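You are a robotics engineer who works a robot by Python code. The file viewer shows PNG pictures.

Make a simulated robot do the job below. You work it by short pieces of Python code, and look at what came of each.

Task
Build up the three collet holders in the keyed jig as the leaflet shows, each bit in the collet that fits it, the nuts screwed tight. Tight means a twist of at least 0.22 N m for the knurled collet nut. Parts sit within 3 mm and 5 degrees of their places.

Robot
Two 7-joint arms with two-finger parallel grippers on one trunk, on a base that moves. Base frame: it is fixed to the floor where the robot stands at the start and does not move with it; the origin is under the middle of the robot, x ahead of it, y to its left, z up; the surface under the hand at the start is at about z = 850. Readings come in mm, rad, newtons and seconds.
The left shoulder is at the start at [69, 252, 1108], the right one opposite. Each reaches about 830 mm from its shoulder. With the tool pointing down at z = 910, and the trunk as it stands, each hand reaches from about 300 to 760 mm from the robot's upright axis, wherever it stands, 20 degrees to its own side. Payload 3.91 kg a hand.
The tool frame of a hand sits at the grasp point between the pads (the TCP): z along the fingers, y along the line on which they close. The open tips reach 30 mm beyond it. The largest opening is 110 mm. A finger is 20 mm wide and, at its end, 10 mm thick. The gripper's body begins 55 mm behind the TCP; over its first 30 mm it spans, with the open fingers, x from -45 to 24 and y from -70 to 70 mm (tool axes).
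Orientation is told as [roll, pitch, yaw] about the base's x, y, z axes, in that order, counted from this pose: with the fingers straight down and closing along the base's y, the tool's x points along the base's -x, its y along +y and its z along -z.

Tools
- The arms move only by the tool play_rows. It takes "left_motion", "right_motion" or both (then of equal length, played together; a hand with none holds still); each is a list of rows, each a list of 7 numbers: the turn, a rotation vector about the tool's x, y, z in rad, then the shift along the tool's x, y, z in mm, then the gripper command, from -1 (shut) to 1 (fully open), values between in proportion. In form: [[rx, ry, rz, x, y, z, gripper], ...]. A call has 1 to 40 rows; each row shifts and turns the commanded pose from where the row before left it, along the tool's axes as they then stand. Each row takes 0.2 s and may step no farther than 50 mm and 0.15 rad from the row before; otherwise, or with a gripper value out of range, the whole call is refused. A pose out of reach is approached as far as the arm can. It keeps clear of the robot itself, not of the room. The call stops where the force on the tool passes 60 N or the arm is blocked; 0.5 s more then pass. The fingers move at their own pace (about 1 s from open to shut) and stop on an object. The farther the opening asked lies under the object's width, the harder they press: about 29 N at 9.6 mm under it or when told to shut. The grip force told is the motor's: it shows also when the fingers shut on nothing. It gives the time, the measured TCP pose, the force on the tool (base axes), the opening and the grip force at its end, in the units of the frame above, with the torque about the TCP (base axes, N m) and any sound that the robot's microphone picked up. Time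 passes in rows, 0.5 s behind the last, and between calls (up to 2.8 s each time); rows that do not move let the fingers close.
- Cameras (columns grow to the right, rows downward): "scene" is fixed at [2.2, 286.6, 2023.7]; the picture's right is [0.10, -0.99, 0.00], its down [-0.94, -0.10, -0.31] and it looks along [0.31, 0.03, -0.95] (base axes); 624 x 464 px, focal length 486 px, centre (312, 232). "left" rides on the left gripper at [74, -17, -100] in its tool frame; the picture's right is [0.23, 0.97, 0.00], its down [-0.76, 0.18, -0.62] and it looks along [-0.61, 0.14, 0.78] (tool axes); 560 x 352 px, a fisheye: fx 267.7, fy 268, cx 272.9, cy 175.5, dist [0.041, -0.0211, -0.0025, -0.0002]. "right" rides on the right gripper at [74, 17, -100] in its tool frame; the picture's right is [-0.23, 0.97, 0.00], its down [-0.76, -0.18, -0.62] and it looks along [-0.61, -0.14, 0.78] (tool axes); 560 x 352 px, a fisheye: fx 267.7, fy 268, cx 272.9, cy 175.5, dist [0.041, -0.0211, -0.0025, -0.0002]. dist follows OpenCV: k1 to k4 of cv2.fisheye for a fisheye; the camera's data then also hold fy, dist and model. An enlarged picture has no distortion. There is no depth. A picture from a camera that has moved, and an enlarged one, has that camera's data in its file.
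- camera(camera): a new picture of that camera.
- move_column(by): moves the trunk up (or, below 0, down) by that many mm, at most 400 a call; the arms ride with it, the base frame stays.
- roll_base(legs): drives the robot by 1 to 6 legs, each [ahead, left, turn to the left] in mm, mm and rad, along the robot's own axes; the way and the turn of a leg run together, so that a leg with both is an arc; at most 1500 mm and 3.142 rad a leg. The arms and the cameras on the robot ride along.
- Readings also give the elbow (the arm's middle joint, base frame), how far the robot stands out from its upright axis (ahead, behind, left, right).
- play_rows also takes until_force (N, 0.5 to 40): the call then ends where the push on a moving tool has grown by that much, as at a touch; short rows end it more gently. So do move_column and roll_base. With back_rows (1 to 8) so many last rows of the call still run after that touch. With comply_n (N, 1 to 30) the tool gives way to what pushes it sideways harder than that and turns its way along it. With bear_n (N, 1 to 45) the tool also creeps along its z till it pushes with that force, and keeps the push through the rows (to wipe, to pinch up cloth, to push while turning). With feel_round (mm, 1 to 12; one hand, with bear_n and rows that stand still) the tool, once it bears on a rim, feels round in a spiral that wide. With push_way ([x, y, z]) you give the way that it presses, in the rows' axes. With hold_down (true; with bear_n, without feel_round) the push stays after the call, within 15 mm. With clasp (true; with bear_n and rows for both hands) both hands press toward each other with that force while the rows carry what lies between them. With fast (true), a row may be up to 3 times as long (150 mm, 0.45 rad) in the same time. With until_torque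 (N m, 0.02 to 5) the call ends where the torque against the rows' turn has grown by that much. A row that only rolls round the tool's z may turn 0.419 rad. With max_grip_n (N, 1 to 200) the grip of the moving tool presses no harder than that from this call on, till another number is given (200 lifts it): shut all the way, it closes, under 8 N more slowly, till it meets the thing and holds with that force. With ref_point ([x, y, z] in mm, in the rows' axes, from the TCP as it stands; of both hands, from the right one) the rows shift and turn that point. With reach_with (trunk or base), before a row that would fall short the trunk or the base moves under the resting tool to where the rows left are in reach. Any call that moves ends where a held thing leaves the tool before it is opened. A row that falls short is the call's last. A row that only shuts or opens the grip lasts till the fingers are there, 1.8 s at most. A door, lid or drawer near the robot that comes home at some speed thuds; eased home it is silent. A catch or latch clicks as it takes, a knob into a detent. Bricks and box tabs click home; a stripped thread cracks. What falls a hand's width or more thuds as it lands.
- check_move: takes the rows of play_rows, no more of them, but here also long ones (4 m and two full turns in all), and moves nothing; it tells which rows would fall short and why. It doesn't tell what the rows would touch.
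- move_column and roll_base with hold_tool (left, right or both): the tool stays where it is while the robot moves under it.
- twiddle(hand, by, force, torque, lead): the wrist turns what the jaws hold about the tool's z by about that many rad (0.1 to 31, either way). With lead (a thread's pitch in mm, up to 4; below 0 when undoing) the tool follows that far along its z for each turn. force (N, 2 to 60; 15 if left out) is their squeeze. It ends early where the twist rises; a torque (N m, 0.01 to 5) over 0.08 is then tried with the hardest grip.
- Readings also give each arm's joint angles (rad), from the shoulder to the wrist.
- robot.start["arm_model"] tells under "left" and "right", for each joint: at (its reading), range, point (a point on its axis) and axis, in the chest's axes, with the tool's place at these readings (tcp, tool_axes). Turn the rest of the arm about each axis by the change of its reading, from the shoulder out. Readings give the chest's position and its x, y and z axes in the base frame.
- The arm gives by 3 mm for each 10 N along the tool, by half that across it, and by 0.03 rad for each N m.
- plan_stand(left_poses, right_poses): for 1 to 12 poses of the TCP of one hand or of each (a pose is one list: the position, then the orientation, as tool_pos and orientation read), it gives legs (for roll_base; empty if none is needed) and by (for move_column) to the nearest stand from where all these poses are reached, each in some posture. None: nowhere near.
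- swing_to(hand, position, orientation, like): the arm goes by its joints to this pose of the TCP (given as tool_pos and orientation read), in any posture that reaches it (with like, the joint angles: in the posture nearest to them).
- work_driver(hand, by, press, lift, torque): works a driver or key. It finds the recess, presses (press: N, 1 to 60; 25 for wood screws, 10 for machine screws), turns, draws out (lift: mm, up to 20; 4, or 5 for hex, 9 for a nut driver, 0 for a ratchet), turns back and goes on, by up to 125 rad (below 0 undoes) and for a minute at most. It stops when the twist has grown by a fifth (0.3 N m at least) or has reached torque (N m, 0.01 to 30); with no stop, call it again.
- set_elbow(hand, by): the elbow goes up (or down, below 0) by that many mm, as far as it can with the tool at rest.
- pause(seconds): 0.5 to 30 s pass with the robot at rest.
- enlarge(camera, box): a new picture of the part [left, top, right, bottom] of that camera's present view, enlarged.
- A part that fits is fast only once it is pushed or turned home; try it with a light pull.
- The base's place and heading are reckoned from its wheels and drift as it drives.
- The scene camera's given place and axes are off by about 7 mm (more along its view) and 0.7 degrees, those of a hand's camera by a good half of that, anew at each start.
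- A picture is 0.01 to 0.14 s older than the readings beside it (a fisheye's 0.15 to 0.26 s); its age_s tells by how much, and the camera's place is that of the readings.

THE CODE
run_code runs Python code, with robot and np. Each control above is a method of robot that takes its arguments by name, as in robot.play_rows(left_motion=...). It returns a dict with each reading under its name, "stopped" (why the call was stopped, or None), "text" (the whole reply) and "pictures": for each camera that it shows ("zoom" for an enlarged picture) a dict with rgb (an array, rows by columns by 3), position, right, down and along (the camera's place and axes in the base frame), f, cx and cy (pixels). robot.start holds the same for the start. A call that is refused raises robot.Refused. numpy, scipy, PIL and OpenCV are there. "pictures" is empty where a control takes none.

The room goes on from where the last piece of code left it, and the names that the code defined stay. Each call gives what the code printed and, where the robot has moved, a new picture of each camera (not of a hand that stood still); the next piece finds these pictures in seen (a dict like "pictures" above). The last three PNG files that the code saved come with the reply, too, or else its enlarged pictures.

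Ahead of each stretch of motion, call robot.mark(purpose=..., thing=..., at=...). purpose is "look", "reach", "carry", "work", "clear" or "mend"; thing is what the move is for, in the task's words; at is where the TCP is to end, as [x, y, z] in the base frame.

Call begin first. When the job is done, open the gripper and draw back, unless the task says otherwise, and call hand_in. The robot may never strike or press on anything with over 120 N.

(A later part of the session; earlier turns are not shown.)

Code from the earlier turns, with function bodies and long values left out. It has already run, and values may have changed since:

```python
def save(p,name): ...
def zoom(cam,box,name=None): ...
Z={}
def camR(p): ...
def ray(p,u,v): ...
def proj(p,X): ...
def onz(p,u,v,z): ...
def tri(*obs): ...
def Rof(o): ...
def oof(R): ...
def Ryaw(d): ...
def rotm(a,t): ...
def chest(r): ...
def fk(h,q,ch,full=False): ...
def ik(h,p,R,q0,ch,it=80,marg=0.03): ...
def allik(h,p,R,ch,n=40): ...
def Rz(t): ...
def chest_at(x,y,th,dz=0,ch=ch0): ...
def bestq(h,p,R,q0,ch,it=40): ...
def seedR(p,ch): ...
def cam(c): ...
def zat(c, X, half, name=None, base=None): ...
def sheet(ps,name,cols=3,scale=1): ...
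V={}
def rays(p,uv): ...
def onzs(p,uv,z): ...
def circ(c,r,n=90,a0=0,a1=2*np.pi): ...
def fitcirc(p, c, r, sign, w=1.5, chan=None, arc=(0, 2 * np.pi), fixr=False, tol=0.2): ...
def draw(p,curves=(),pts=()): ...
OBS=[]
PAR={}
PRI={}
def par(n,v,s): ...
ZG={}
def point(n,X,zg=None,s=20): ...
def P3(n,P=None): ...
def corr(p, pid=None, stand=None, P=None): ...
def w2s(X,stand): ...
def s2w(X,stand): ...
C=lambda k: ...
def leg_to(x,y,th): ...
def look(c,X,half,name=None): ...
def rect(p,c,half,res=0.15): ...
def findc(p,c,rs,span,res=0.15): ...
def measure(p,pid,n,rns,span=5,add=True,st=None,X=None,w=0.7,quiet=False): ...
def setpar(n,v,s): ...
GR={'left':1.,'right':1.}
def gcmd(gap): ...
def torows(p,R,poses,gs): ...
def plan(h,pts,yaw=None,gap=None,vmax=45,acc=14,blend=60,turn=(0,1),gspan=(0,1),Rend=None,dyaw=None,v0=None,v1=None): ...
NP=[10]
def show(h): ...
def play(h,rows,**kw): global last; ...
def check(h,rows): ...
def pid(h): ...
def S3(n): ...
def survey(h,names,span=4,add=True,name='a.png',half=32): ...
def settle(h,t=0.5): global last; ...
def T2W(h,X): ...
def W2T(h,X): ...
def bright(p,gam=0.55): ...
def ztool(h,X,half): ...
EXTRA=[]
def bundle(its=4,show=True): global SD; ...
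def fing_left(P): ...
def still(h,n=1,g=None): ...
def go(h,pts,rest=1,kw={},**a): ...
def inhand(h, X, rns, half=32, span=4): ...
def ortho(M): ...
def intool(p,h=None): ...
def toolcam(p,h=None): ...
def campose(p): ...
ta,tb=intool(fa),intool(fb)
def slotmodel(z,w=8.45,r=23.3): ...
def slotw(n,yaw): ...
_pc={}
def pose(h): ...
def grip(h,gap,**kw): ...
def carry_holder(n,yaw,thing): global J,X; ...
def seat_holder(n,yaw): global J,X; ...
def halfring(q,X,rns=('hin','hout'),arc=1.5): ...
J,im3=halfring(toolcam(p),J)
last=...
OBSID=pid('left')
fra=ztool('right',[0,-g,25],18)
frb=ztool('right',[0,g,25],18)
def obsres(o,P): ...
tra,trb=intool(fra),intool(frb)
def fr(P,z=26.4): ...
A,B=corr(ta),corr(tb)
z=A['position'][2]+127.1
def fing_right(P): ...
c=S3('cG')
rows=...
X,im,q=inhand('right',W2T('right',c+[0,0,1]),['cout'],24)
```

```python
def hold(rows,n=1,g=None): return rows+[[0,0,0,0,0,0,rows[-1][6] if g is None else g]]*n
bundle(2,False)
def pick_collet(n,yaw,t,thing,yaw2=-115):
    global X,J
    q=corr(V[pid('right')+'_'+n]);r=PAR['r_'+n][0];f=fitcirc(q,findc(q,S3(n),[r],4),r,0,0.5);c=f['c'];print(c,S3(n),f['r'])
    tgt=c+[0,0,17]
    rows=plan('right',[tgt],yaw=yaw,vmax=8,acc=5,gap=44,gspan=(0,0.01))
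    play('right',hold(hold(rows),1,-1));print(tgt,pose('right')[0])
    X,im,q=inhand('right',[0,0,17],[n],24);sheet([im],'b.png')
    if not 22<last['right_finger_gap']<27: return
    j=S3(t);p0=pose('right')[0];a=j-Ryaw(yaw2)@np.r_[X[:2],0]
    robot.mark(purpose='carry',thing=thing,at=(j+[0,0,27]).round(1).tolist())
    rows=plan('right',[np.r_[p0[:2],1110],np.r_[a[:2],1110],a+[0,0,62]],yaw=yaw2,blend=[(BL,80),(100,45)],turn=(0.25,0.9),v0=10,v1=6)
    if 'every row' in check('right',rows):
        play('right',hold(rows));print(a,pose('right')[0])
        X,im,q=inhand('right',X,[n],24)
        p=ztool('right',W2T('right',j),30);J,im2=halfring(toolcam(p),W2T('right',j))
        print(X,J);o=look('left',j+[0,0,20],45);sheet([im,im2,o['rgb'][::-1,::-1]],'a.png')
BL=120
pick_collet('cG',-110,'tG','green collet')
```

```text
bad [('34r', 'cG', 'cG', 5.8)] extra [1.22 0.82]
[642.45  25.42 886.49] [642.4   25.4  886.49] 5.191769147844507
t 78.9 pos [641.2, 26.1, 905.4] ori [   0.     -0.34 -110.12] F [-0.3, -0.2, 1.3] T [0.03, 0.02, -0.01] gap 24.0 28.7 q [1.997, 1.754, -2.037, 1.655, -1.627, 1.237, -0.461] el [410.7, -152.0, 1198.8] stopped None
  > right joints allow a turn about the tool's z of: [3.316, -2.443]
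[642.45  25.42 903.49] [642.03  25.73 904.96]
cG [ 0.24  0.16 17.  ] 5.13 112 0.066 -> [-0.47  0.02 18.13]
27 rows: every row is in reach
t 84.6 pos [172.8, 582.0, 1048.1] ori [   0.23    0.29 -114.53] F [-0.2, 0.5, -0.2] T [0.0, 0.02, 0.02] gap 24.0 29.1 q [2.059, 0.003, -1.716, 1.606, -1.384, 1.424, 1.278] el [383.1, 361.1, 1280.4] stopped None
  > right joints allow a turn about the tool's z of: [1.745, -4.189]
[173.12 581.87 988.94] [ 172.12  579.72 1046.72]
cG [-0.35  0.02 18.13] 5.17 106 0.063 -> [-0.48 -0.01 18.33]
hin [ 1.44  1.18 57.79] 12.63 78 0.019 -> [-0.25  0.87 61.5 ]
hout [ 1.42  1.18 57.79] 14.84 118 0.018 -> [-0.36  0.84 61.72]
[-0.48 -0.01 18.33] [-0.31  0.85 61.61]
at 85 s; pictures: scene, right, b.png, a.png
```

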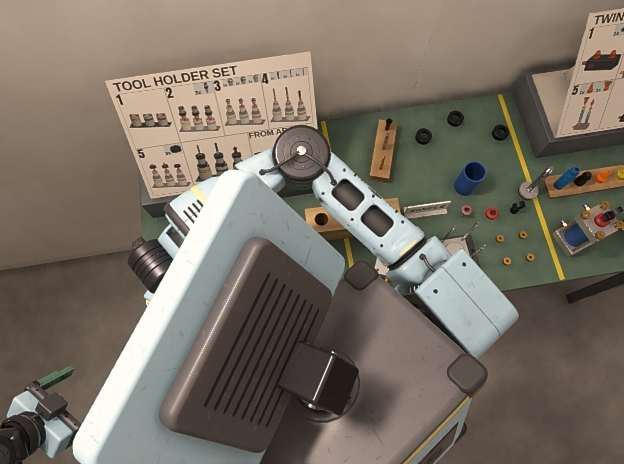

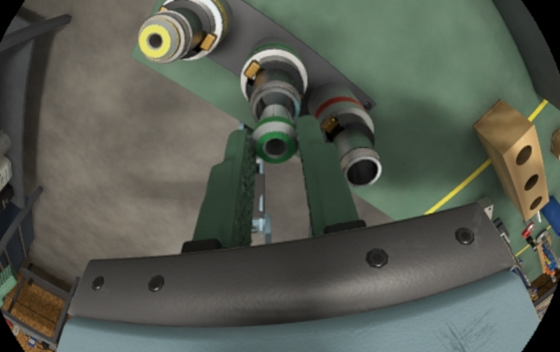

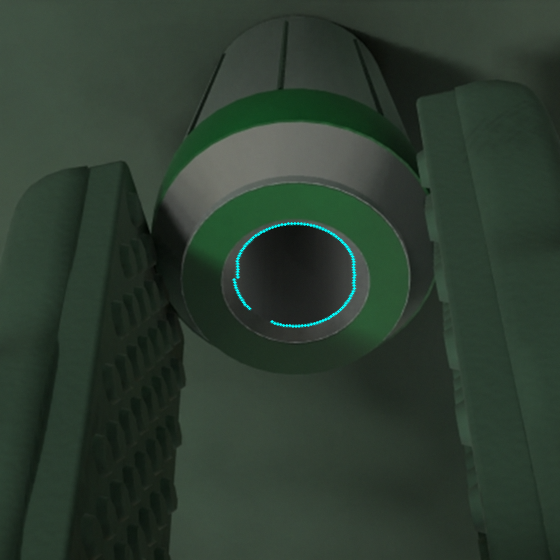

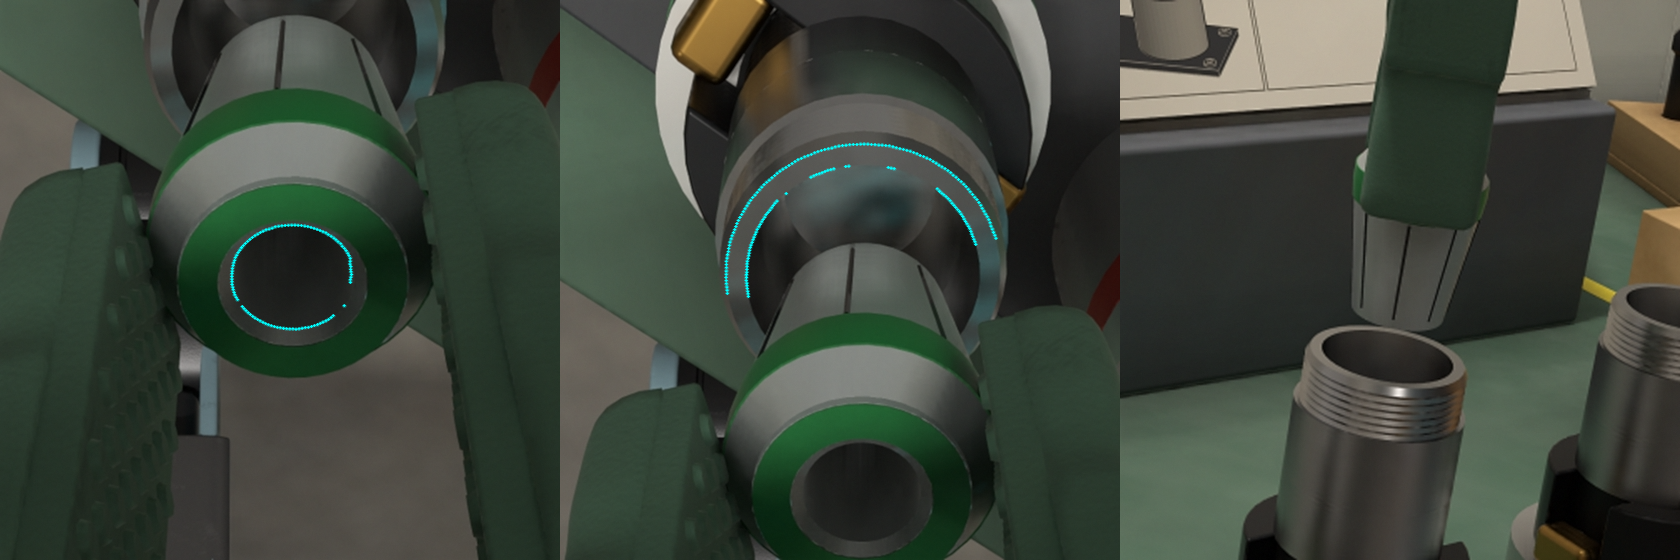

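```python
def pose(h):
    if _pc.get(h,(None,))[0]!=NP[0]:
        p=cam(h);p['cam']=h;t,R=campose(p);t2,R2_=fk(h,last[h+'_joint angles'],chest(last))
        _pc[h]=(NP[0],((t+t2+np.array(last[h+'_tool_pos']))/3,ortho(R+R2_+Rof(last[h+'_orientation']))))
    t,R=_pc[h][1];return t.copy(),R.copy()
_pc.clear()
def loosen():
    for o in OBS:
        if o[0]['cam']!='scene': par('pose_'+o[1],np.zeros(6),[1.1]*3+[.002]*3)
    for k in PAR:
        if k[:5]=='pose_': PRI[k]=(PRI[k][0],np.maximum(PRI[k][1],[1.1]*3+[.002]*3))
survey('right',['tR'],name='c.png');loosen();bundle(2)
def set_collet(n,t,thing,yaw=-115):
    global X,J
    Jw=T2W('right',J);a=Jw-Ryaw(yaw)@np.r_[X[:2],0]
    go('right',[a+[0,0,54],a+[0,0,22]],yaw=yaw,vmax=5,acc=4,v1=1.0,blend=4,rest=0,kw=dict(until_force=4));print(a,pose('right')[0])
    p=ztool('right',[0,0,28],30);J,im3=halfring(toolcam(p),np.r_[X[:2],26.5],arc=0.9)
    if pose('right')[0][2]<a[2]+30:
        robot.mark(purpose='clear',thing=thing,at=(S3(t)+[0,0,100]).round(1).tolist());grip('right',44)
        X,im,q=inhand('right',X+[0,0,2],[n],24);p=ztool('right',[0,0,28],30);J,im3=halfring(toolcam(p),np.r_[X[:2],26.5]);print(J-X)
    o=look('left',S3(t),30);sheet([im3,o['rgb'][::-1,::-1]],'a.png')
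set_collet('cG','tG','green collet')
```

```text
36r tR  | [0.66 1.39] r12.61 n120 0.018 | [0.7  1.37] r14.83 n79 0.037
bad [] extra [1.18 1.  ]
cam_left [-0.74  1.02  0.78 -1.59  1.36 -1.76] [0.26 0.5  0.52 1.13 1.21 1.28]
cam_right [-2.1   0.23  4.33  1.56  6.3  -0.57] [0.33 0.37 0.46 1.48 1.57 1.32]
cam_scene [  0.72  -1.79 -14.09   5.68  -8.04  -0.64] [1.6  1.97 1.17 1.7  1.35 1.51]
stand1 [ 1.49 -2.06  0.34]
stand2 [ -0.67  -2.19 -14.07]
{'r_hin': 12.93, 'r_hout': 15.22, 'r_jin': 16.62, 'r_jout': 28.02, 'r_cG': 5.18, 'r_cR': 6.18, 'r_cY': 4.23, 'r_cout': 9.78}
t 87.0 pos [173.3, 579.9, 1015.1] ori [   0.     -0.29 -115.05] F [0.1, -0.1, -0.2] T [0.02, -0.04, -0.03] gap 24.0 28.9 q [2.009, 0.0, -1.756, 1.604, -1.426, 1.382, 1.286] el [381.3, 361.6, 1260.0] stopped stopped in row 10 (right hand): the force on the tool changed by as much as was asked; the commanded pose now lies on the row's line, as far along as the tool got
  > right joints allow a turn about the tool's z of: [1.745, -4.189]
  > stopped in row 10 (right hand): the force on the tool changed by as much as was asked; the commanded pose now lies on the row's line, as far along as the tool got
[173.91 581.32 985.75] [ 173.71  580.87 1015.64]
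hin [-2.88 -0.51 26.5 ] 13.03 120 0.026 -> [-2.33 -0.4  25.61]
hout [-2.52  0.48 26.5 ] 14.59 54 0.048 -> [-5.7  -0.12 31.78]
t 87.6 pos [173.1, 581.3, 1016.6] ori [  -0.11   -0.17 -115.51] F [0.0, 0.2, 0.5] T [0.0, 0.04, 0.03] gap 43.9 0.1 q [2.009, 0.002, -1.758, 1.609, -1.428, 1.381, 1.297] el [381.8, 360.6, 1260.6] stopped None
  > right joints allow a turn about the tool's z of: [1.745, -4.189]
cG [ 0.04  0.2  20.33] 5.27 120 0.024 -> [ 1.23  0.43 18.39]
hin [-1.17 -0.03 26.5 ] 12.88 107 0.036 -> [-1.45 -0.09 26.96]
hout [-0.79 -0.63 26.5 ] 15.0 39 0.052 -> [-1.84 -0.85 28.29]
[-2.87 -0.9   9.24]
at 88 s; pictures: scene, right, c.png, a.png
```

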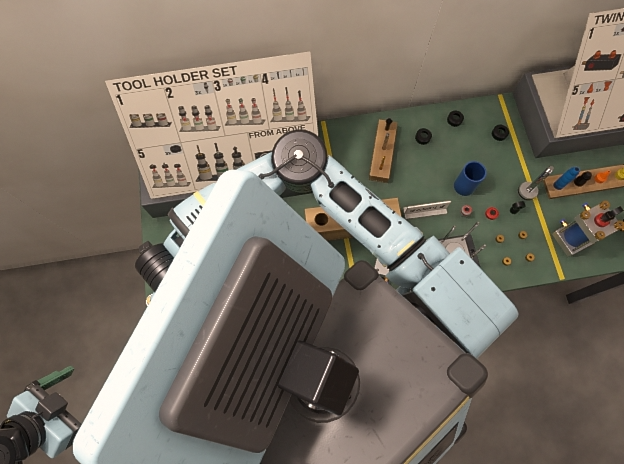

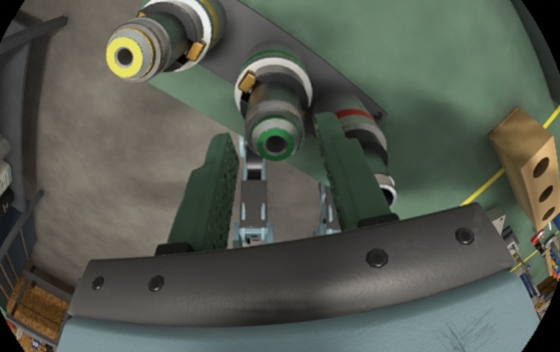

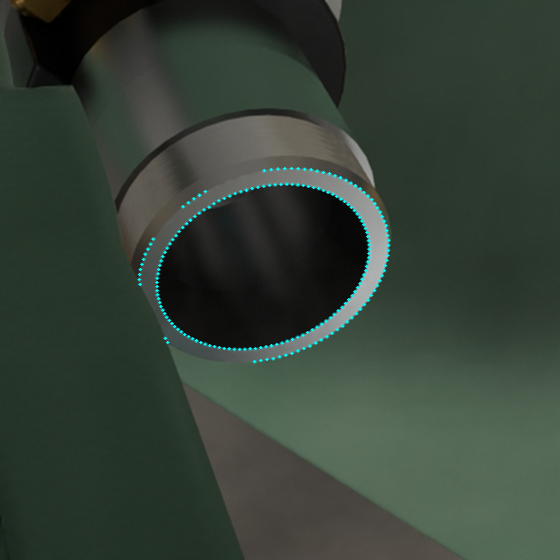

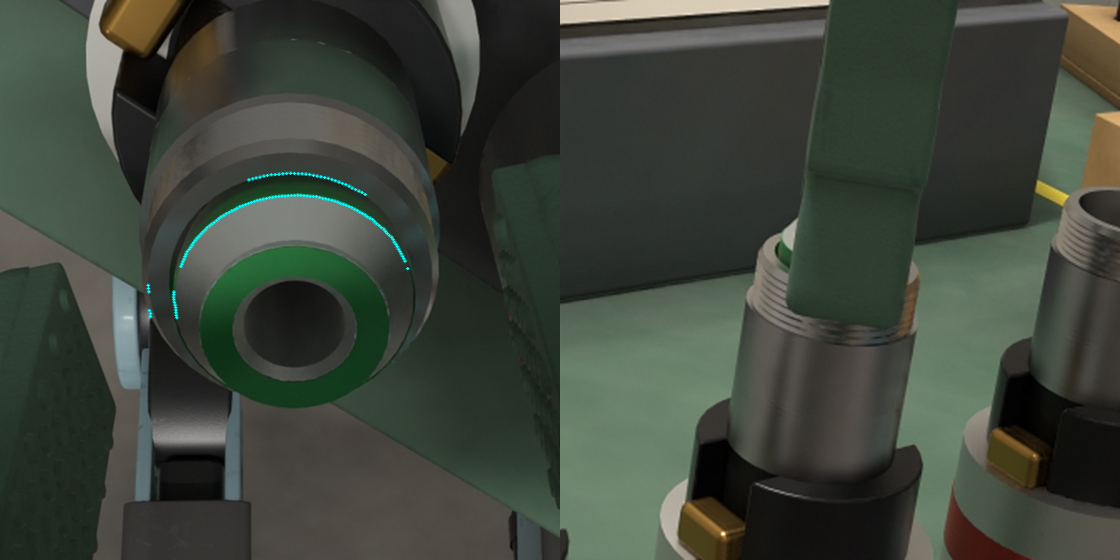

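```python
def obscam(p):
    # the parked left camera, calibrated in the stand's frame
    ref=V[OBSID+'_tG'];q=dict(p);q.update({k:ref[k] for k in('position','right','down','along')});q['cam']='left';q=corr(q,OBSID,2)
    D=Rz(-PAR['stand2'][2]);q.update(position=w2s(q['position'],2),right=D@q['right'],down=D@q['down'],along=D@q['along']);return q
o=obscam(zoom('left',[170,110,350,260]))
box=T2W('right',[[-45,0,-55],[24,0,-55],[24,0,-85],[-45,0,-85]]);cc=T2W('right',circ([74,17,-100],5))
sheet([draw(o,[box,cc,T2W('right',[[0,0,26.5],[0,0,-100]])])[::-1,::-1]],'a.png',1,1.6)
c=S3('cR');p0=pose('right')[0]
rows=plan('right',[np.r_[p0[:2],1120],np.r_[c[:2],1120],c+[0,0,90]],yaw=-165,blend=[(65,100),(80,70)],turn=(0.1,0.8),v0=10,v1=7);check('right',rows);print(c)
```

```text
25 rows: right hand would fall short: row 12, 13, 14, 15 (row 12: joint 4 at its end (1 is at the shoulder); short by 34.0 mm and 0.052 rad; another posture of the arm reaches the last pose; with reach_with the robot looks for a place from which the rows are in reach)
[486.46 -40.84 886.29]
at 88 s; pictures: scene, a.png
```

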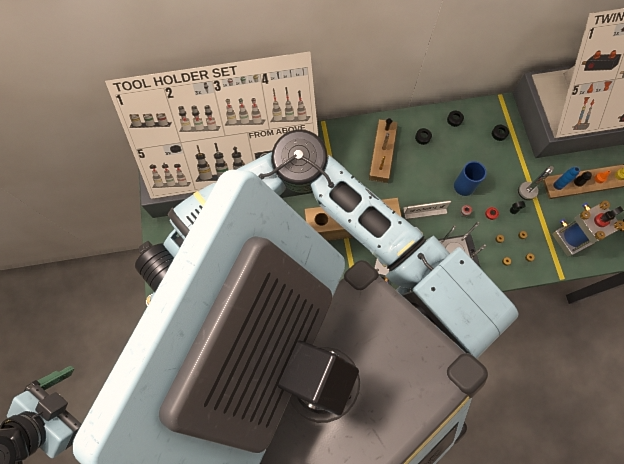

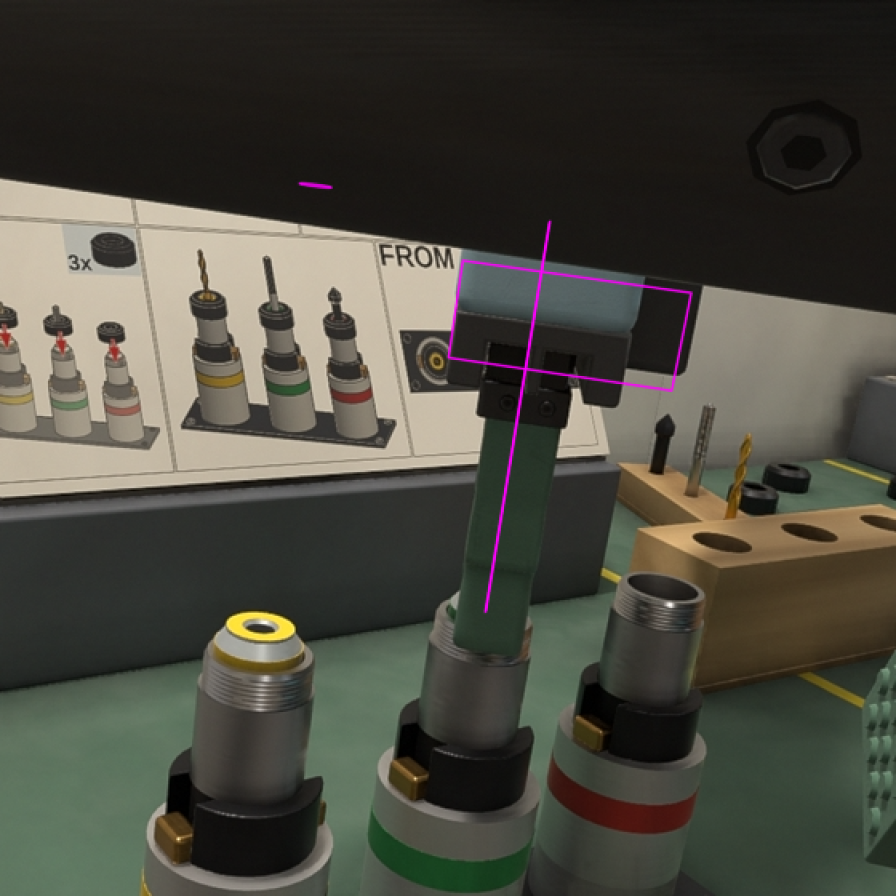

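```python
VIA=[462,230,1120]
rows=plan('right',[np.r_[p0[:2],1120],VIA,np.r_[c[:2]+[4,0],1120],c+[0,0,52]],yaw=-165,blend=[(65,100),(100,100),(80,60)],turn=(0.1,0.7),v0=10,v1=5)
if 'every row' in check('right',rows):
    robot.mark(purpose='reach',thing='red collet',at=(c+[0,0,17]).round(1).tolist())
    play('right',hold(rows));print(c,pose('right')[0])
    survey('right',['cR'],half=24);loosen();bundle(2,False);print(S3('cR'))
```

```text
28 rows: every row is in reach
t 93.5 pos [487.5, -39.5, 940.4] ori [   0.23   -0.11 -164.55] F [0.2, -0.2, 0.0] T [0.02, -0.02, -0.02] gap 43.9 0.1 q [1.794, 2.26, -1.845, 2.208, -1.737, 1.283, 0.541] el [264.2, -230.9, 1221.9] stopped None
  > right joints allow a turn about the tool's z of: [2.443, -3.491]
[486.46 -40.84 886.29] [487.76 -39.63 940.02]
39r cR  | [0.1  0.42] r6.11 n120 0.048
bad [] extra [1.19 1.03]
[486.41 -40.73 886.15]
at 94 s; pictures: scene, right, a.png
```

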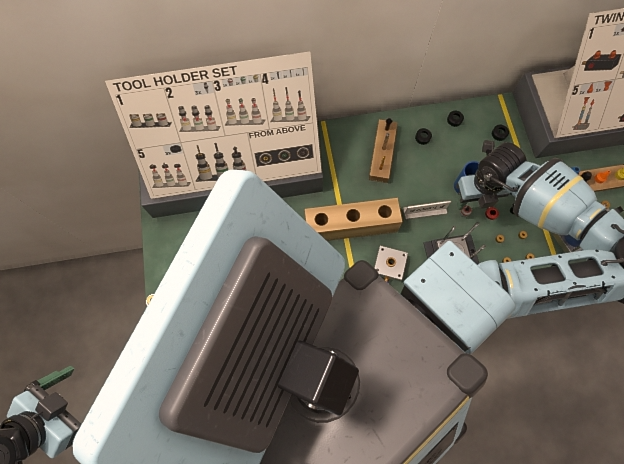

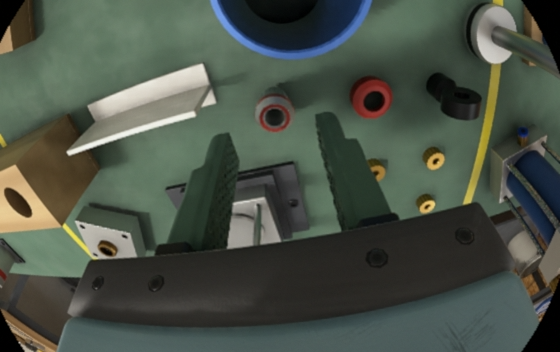

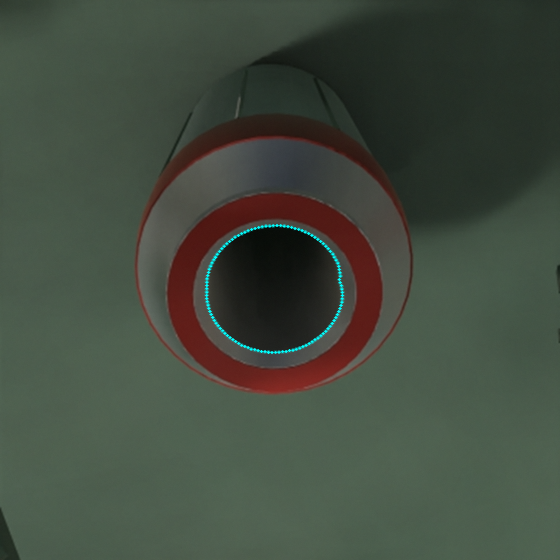

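```python
b=cam('right');b['cam']='right';b=toolcam(b);sg=onz(b,203,64,38),onz(b,68,153,38);print(sg)
def pick_collet(n,yaw,t,thing,yaw2=-115):
    global X,J
    r=PAR['r_'+n][0];q=toolcam(V[pid('right')+'_'+n]);X0=W2T('right',S3(n));f=fitcirc(q,findc(q,X0,[r],4),r,0,0.5);c=T2W('right',f['c']);print(c,S3(n),f['r'])
    tgt=c+[0,0,17]
    rows=plan('right',[tgt],yaw=yaw,vmax=8,acc=5)
    play('right',hold(hold(rows),1,-1));print(tgt,pose('right')[0])
    X,im,q=inhand('right',[0,0,17],[n],24);sheet([im],'b.png')
    if not 22<last['right_finger_gap']<27: return
    j=S3(t);p0=pose('right')[0];a=j-Ryaw(yaw2)@np.r_[X[:2],0]
    robot.mark(purpose='carry',thing=thing,at=(j+[0,0,27]).round(1).tolist())
    rows=plan('right',[np.r_[p0[:2]+[4,0],1120],VIA,np.r_[a[:2],1110],a+[0,0,62]],yaw=yaw2,blend=[(60,80),(100,100),(100,45)],turn=(0.35,0.9),v0=8,v1=6)
    if 'every row' in check('right',rows):
        play('right',hold(rows));print(a,pose('right')[0])
        X,im,q=inhand('right',X,[n],24)
        p=ztool('right',W2T('right',j),30);J,im2=halfring(toolcam(p),W2T('right',j))
        print(X,J);o=look('left',j+[0,0,20],45);sheet([im,im2,o['rgb'][::-1,::-1]],'a.png')
if sg[0][0]>15 or sg[0][1]<-42: pick_collet('cR',-165,'tR','red collet')
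```

```text
(array([ 45.84, -27.41,  38.  ]), array([  21.04, -149.38,   38.  ]))
[486.8  -39.88 886.15] [486.41 -40.73 886.15] 6.130791507157771
t 95.9 pos [485.3, -40.1, 903.4] ori [   0.17   -0.06 -165.18] F [-0.4, 0.2, 0.3] T [0.06, 0.0, 0.02] gap 23.8 28.8 q [1.81, 2.224, -1.974, 2.169, -1.808, 1.187, 0.571] el [274.2, -228.2, 1216.3] stopped None
  > right joints allow a turn about the tool's z of: [2.618, -3.491]
[486.8  -39.88 903.15] [486.37 -39.92 903.56]
cR [-0.98  0.18 17.  ] 6.24 109 0.071 -> [ 0.05  0.39 15.39]
26 rows: every row is in reach
t 101.4 pos [199.4, 499.8, 1051.8] ori [   0.06    0.   -115.16] F [0.4, 0.1, -0.2] T [0.01, -0.01, 0.01] gap 23.8 29.5 q [1.862, 0.232, -1.489, 1.962, -1.545, 1.649, 1.442] el [440.8, 309.8, 1218.9] stopped None
  > right joints allow a turn about the tool's z of: [1.571, -4.363]
[195.5  499.48 988.23] [ 198.52  499.33 1051.54]
cR [ 0.1   0.31 15.39] 6.16 96 0.045 -> [ 0.29  0.35 15.08]
hin [ 1.19 -1.   63.3 ] 12.76 79 0.018 -> [ 0.27 -1.2  65.41]
hout [ 1.18 -1.   63.3 ] 14.99 120 0.018 -> [ 0.13 -1.23 65.68]
[ 0.29  0.35 15.08] [ 0.2  -1.21 65.55]
at 101 s; pictures: scene, right, b.png, a.png
```

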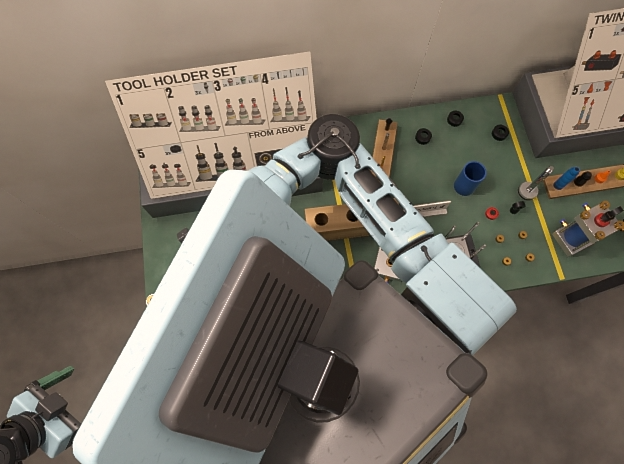

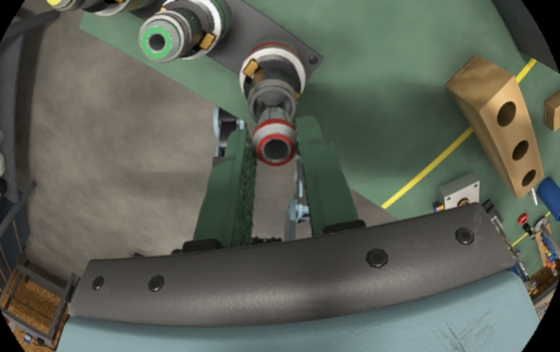

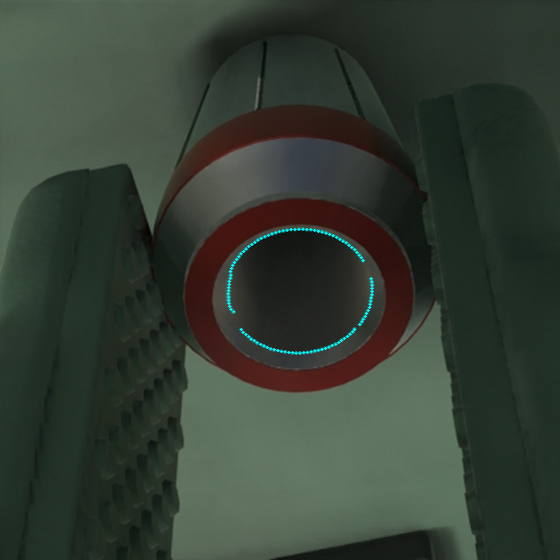

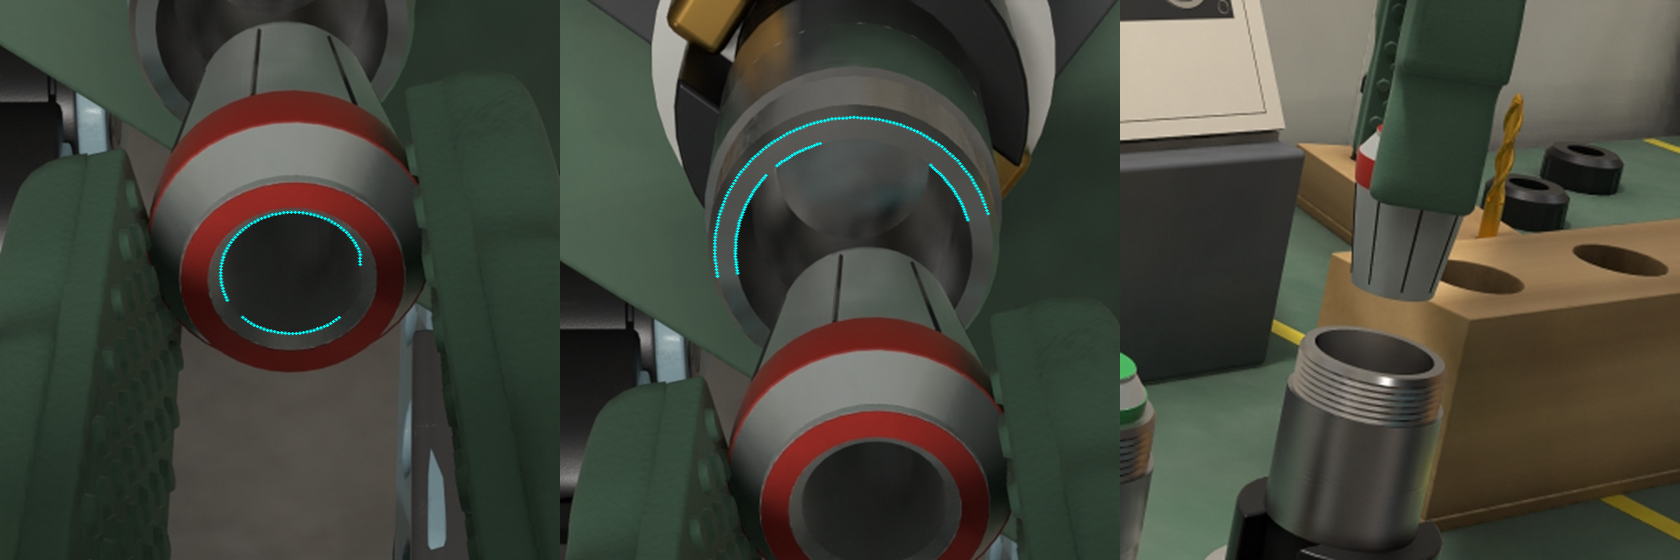

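```python
X=np.array([-0.4,0.2,16.3]);set_collet('cR','tR','red collet')
o=obscam(look('left',S3('tG'),90));ob=obscam(look('left',w2s([640,169,915],2),70));sheet([o['rgb'][::-1,::-1],ob['rgb'][::-1,::-1]],'b.png',2,1.3)
V['s_bits2']=look('scene',[640,169,915],85,'c.png')
```

```text
t 104.0 pos [197.9, 499.5, 1015.5] ori [   0.06    0.   -115.16] F [0.4, 0.7, 0.6] T [0.02, 0.01, 0.02] gap 23.8 29.1 q [1.805, 0.229, -1.545, 1.96, -1.623, 1.606, 1.44] el [439.1, 307.5, 1196.5] stopped stopped in row 10 (right hand): the force on the tool changed by as much as was asked; the commanded pose now lies on the row's line, as far along as the tool got
  > right joints allow a turn about the tool's z of: [1.571, -4.363]
  > stopped in row 10 (right hand): the force on the tool changed by as much as was asked; the commanded pose now lies on the row's line, as far along as the tool got
[197.63 500.51 985.99] [ 196.75  499.88 1015.46]
hin [-4.75 -0.61 26.5 ] 13.59 120 0.028 -> [-1.05  0.13 20.54]
hout [-0.8   0.08 26.5 ] 12.95 120 0.018 -> [-13.46  -2.44  48.04]
t 104.5 pos [197.8, 499.5, 1015.5] ori [   0.06    0.   -115.16] F [0.6, 0.2, 0.0] T [-0.01, 0.03, 0.01] gap 43.8 0.1 q [1.805, 0.229, -1.545, 1.96, -1.623, 1.606, 1.44] el [439.1, 307.5, 1196.5] stopped None
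  > right joints allow a turn about the tool's z of: [1.571, -4.363]
cR [-0.16  0.27 18.3 ] 6.19 120 0.013 -> [ 0.28  0.36 17.6 ]
hin [-0.46  0.2  26.5 ] 12.68 99 0.043 -> [-1.88 -0.08 28.93]
hout [-0.76  0.12 26.5 ] 15.2 108 0.02 -> [-0.84  0.1  26.64]
[-1.64 -0.35 10.18]
at 105 s; pictures: scene, right, a.png, b.png, c.png
```

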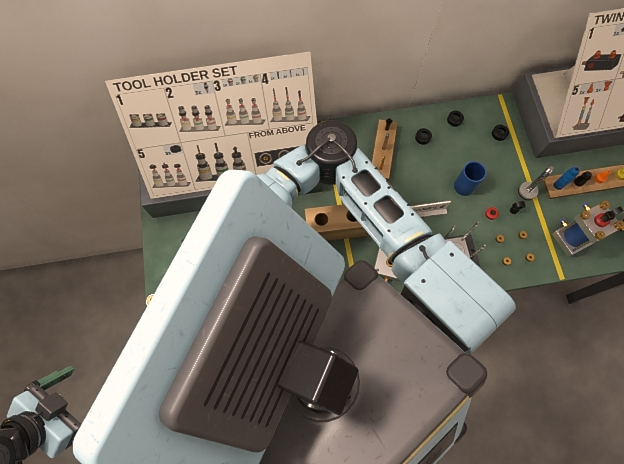

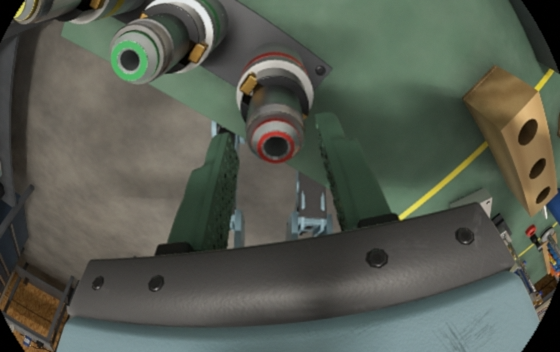

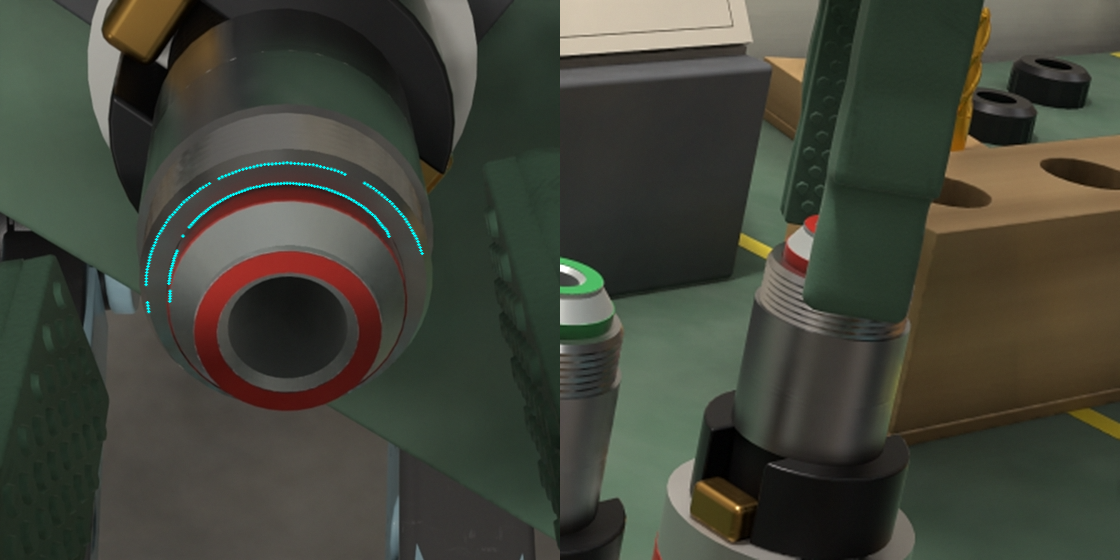

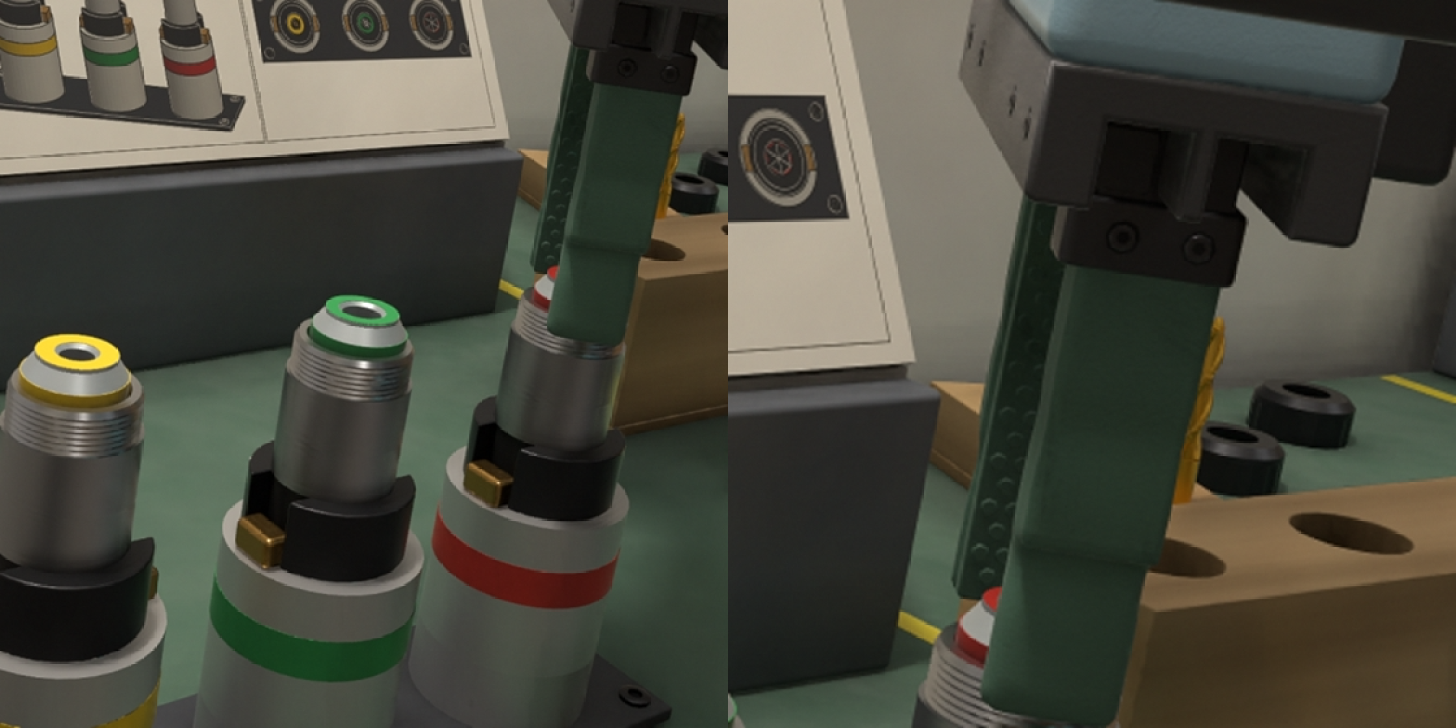

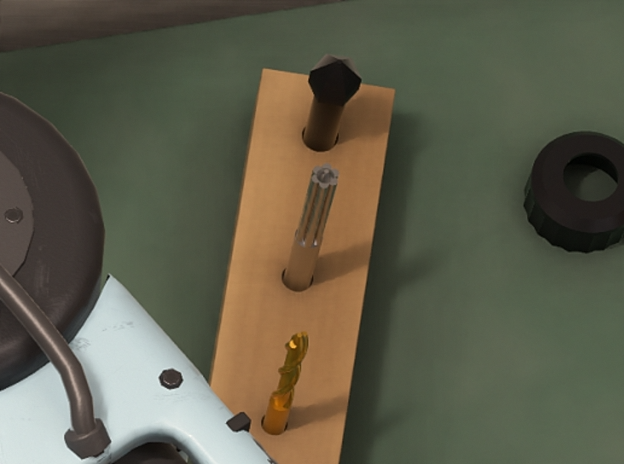

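```python
sb=corr(Z['s_bits']);rb=corr(Z['r_bits'],'0r',0)
BH={'drill':((102,381),(276,153),(120,312),(340,272)),'reamer':((121,261),(261,295),(143,177),(328,440)),'csk':((138,143),(249,418),(153,85),(288,517))}
BP={}
for n,u in BH.items():
    h=tri((sb,*u[0]),(rb,*u[1]))[0];t=tri((sb,*u[2]),(rb,*u[3]))[0];BP[n]=(w2s(h,2),w2s(t,2));print(n,BP[n])
def to_bit(n,thing,z,yaw=-115,gap=32):
    c=(BP[n][0]+BP[n][1])/2;p0=pose('right')[0]
    rows=plan('right',[np.r_[p0[:2],ZT],np.r_[c[:2],ZT-20],np.r_[c[:2],z]],yaw=yaw,gap=gap,gspan=(0.3,0.4),blend=[(BU,90),(90,90)],turn=(0.15,0.8),v0=8,v1=5)
    if 'every row' in check('right',rows):
        robot.mark(purpose='reach',thing=thing,at=np.r_[c[:2],z-12].round(1).tolist())
        play('right',hold(rows));print(c,pose('right')[0])
        return True
ZT=1120;BU=65
if to_bit('drill','drill bit',936):
    H=W2T('right',BP['drill'][0]);p=toolcam(ztool('right',H,16));p2=toolcam(ztool('right',[0,0,15],40));print(H)
    sheet([draw(p,[circ(H,5)]),draw(p2,[[[0,0,52],[0,0,-12]]])],'a.png',2,1.3)
```

```text
drill (array([576.99, 184.24, 884.16]), array([578.3 , 184.72, 946.2 ]))
reamer (array([637.02, 180.16, 883.35]), array([637.47, 180.51, 955.65]))
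csk (array([698.27, 176.67, 881.77]), array([697.29, 176.6 , 932.49]))
23 rows: every row is in reach
t 109.5 pos [577.7, 185.4, 934.5] ori [  -0.17    0.   -115.28] F [0.1, 0.8, -0.5] T [0.01, 0.05, 0.06] gap 32.7 0.0 q [1.433, 1.51, -1.407, 1.929, -1.688, 1.33, 0.143] el [464.6, -90.2, 1199.7] stopped None
  > right joints allow a turn about the tool's z of: [2.793, -3.142]
[577.65 184.48 915.18] [577.36 185.25 933.66]
[-1.1   0.24 49.5 ]
at 110 s; pictures: scene, right, a.png
```

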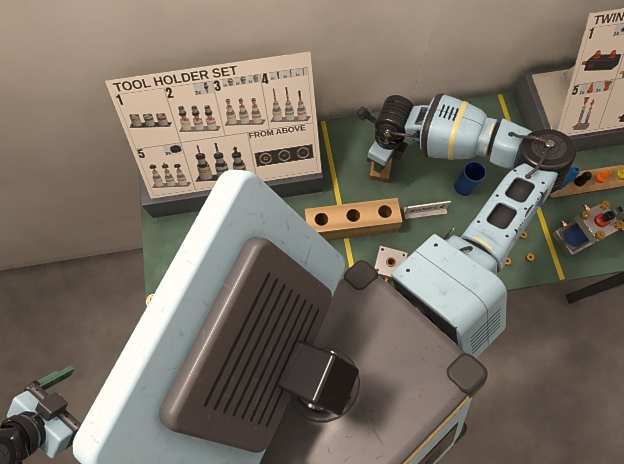

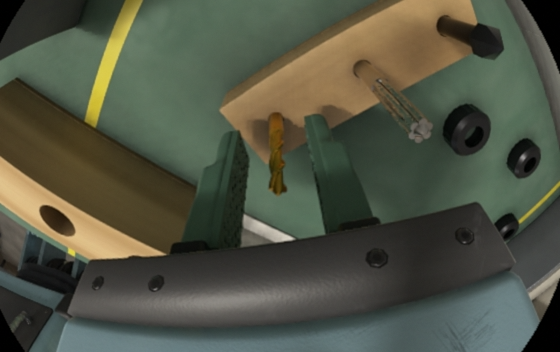

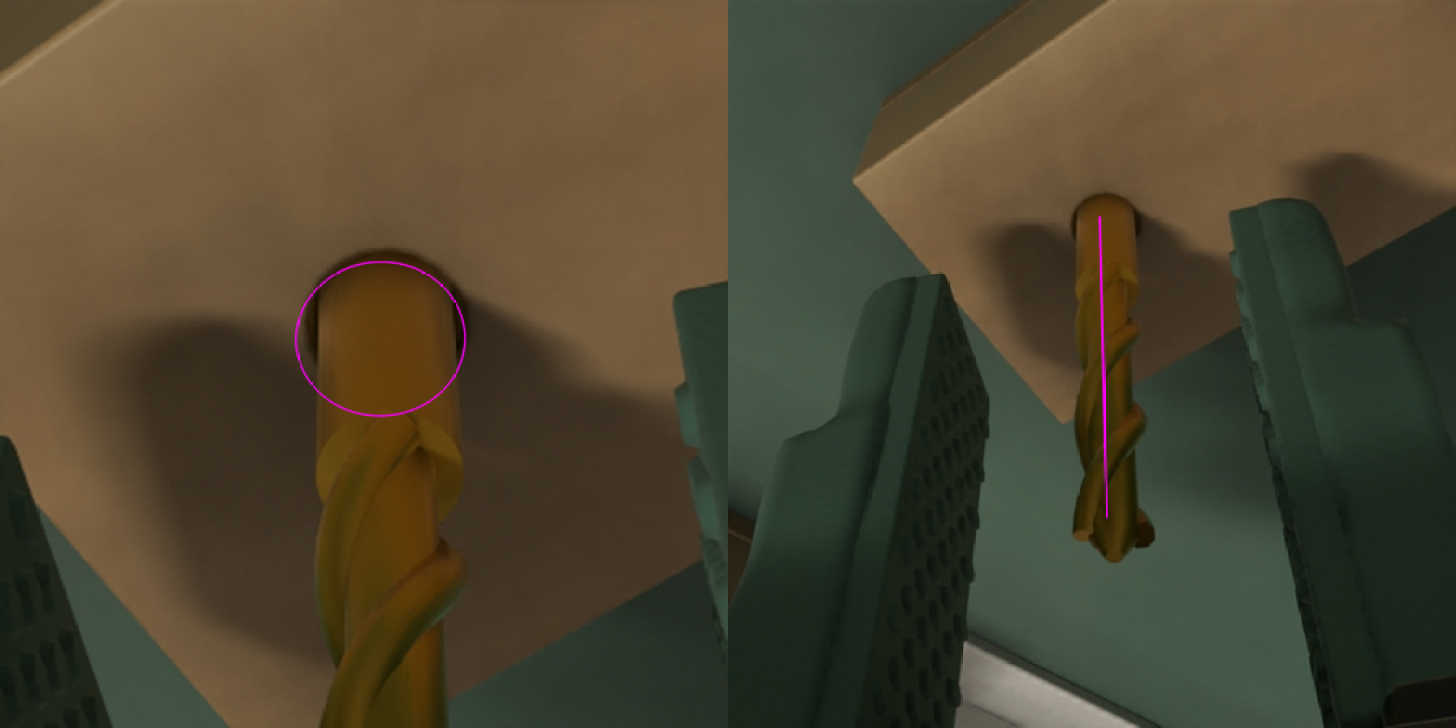

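```python
def rel(h,d,n,g=None,w=(0,0,0)):
    k=np.minimum(np.arange(n)+.7,n-1-np.arange(n)+.7);k=np.minimum(k,2);k=k/k.sum()
    return [[float(v) for v in np.r_[np.array(w)*a,np.array(d,float)*a]]+[GR[h] if g is None else g] for a in k]
def carry_bit(t,thing,zb,yaw=-115):
    j=S3(t);p0=pose('right')[0]
    robot.mark(purpose='carry',thing=thing,at=(j+[0,0,zb-27]).round(1).tolist())
    rows=plan('right',[np.r_[p0[:2],1135],np.r_[j[:2],1135],j+[0,0,8+zb+10]],yaw=yaw,blend=[(150,90),(100,45)],v0=6,v1=5)
    if 'every row' in check('right',rows):
        play('right',hold(rows,2));print(j,pose('right')[0]);return True
play('right',hold(hold(rel('right',[-0.3,0.7,11],3)),1,-1))
p2=toolcam(ztool('right',[0,0,15],40));sheet([draw(p2,[[[0,0,40],[0,0,-24]]])],'b.png')
if 4<last['right_finger_gap']<10 and carry_bit('tY','drill bit',69):
    pr=toolcam(ztool('right',[0,0,72],26));po=obscam(look('left',S3('tY')+[0,0,22],32))
    sheet([bright(pr,0.7),po],'a.png',2,1.4)
```

```text
t 111.1 pos [578.3, 183.9, 924.3] ori [  -0.17    0.   -115.28] F [-0.7, 0.0, -0.1] T [0.02, -0.01, 0.0] gap 6.9 29.1 q [1.414, 1.501, -1.417, 1.916, -1.7, 1.302, 0.141] el [463.8, -90.7, 1195.8] stopped None
  > right joints allow a turn about the tool's z of: [2.793, -3.142]
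27 rows: every row is in reach
t 117.0 pos [146.1, 662.7, 1075.4] ori [  -0.29   -0.23 -114.65] F [-0.1, -0.9, 0.3] T [0.02, -0.02, 0.03] gap 6.9 28.6 q [1.955, -0.248, -1.524, 1.133, -1.497, 1.627, 1.089] el [310.4, 401.7, 1245.9] stopped None
  > right joints allow a turn about the tool's z of: [1.92, -4.014]
[148.08 662.89 988.23] [ 145.78  662.38 1075.98]
at 117 s; pictures: scene, right, b.png, a.png
```

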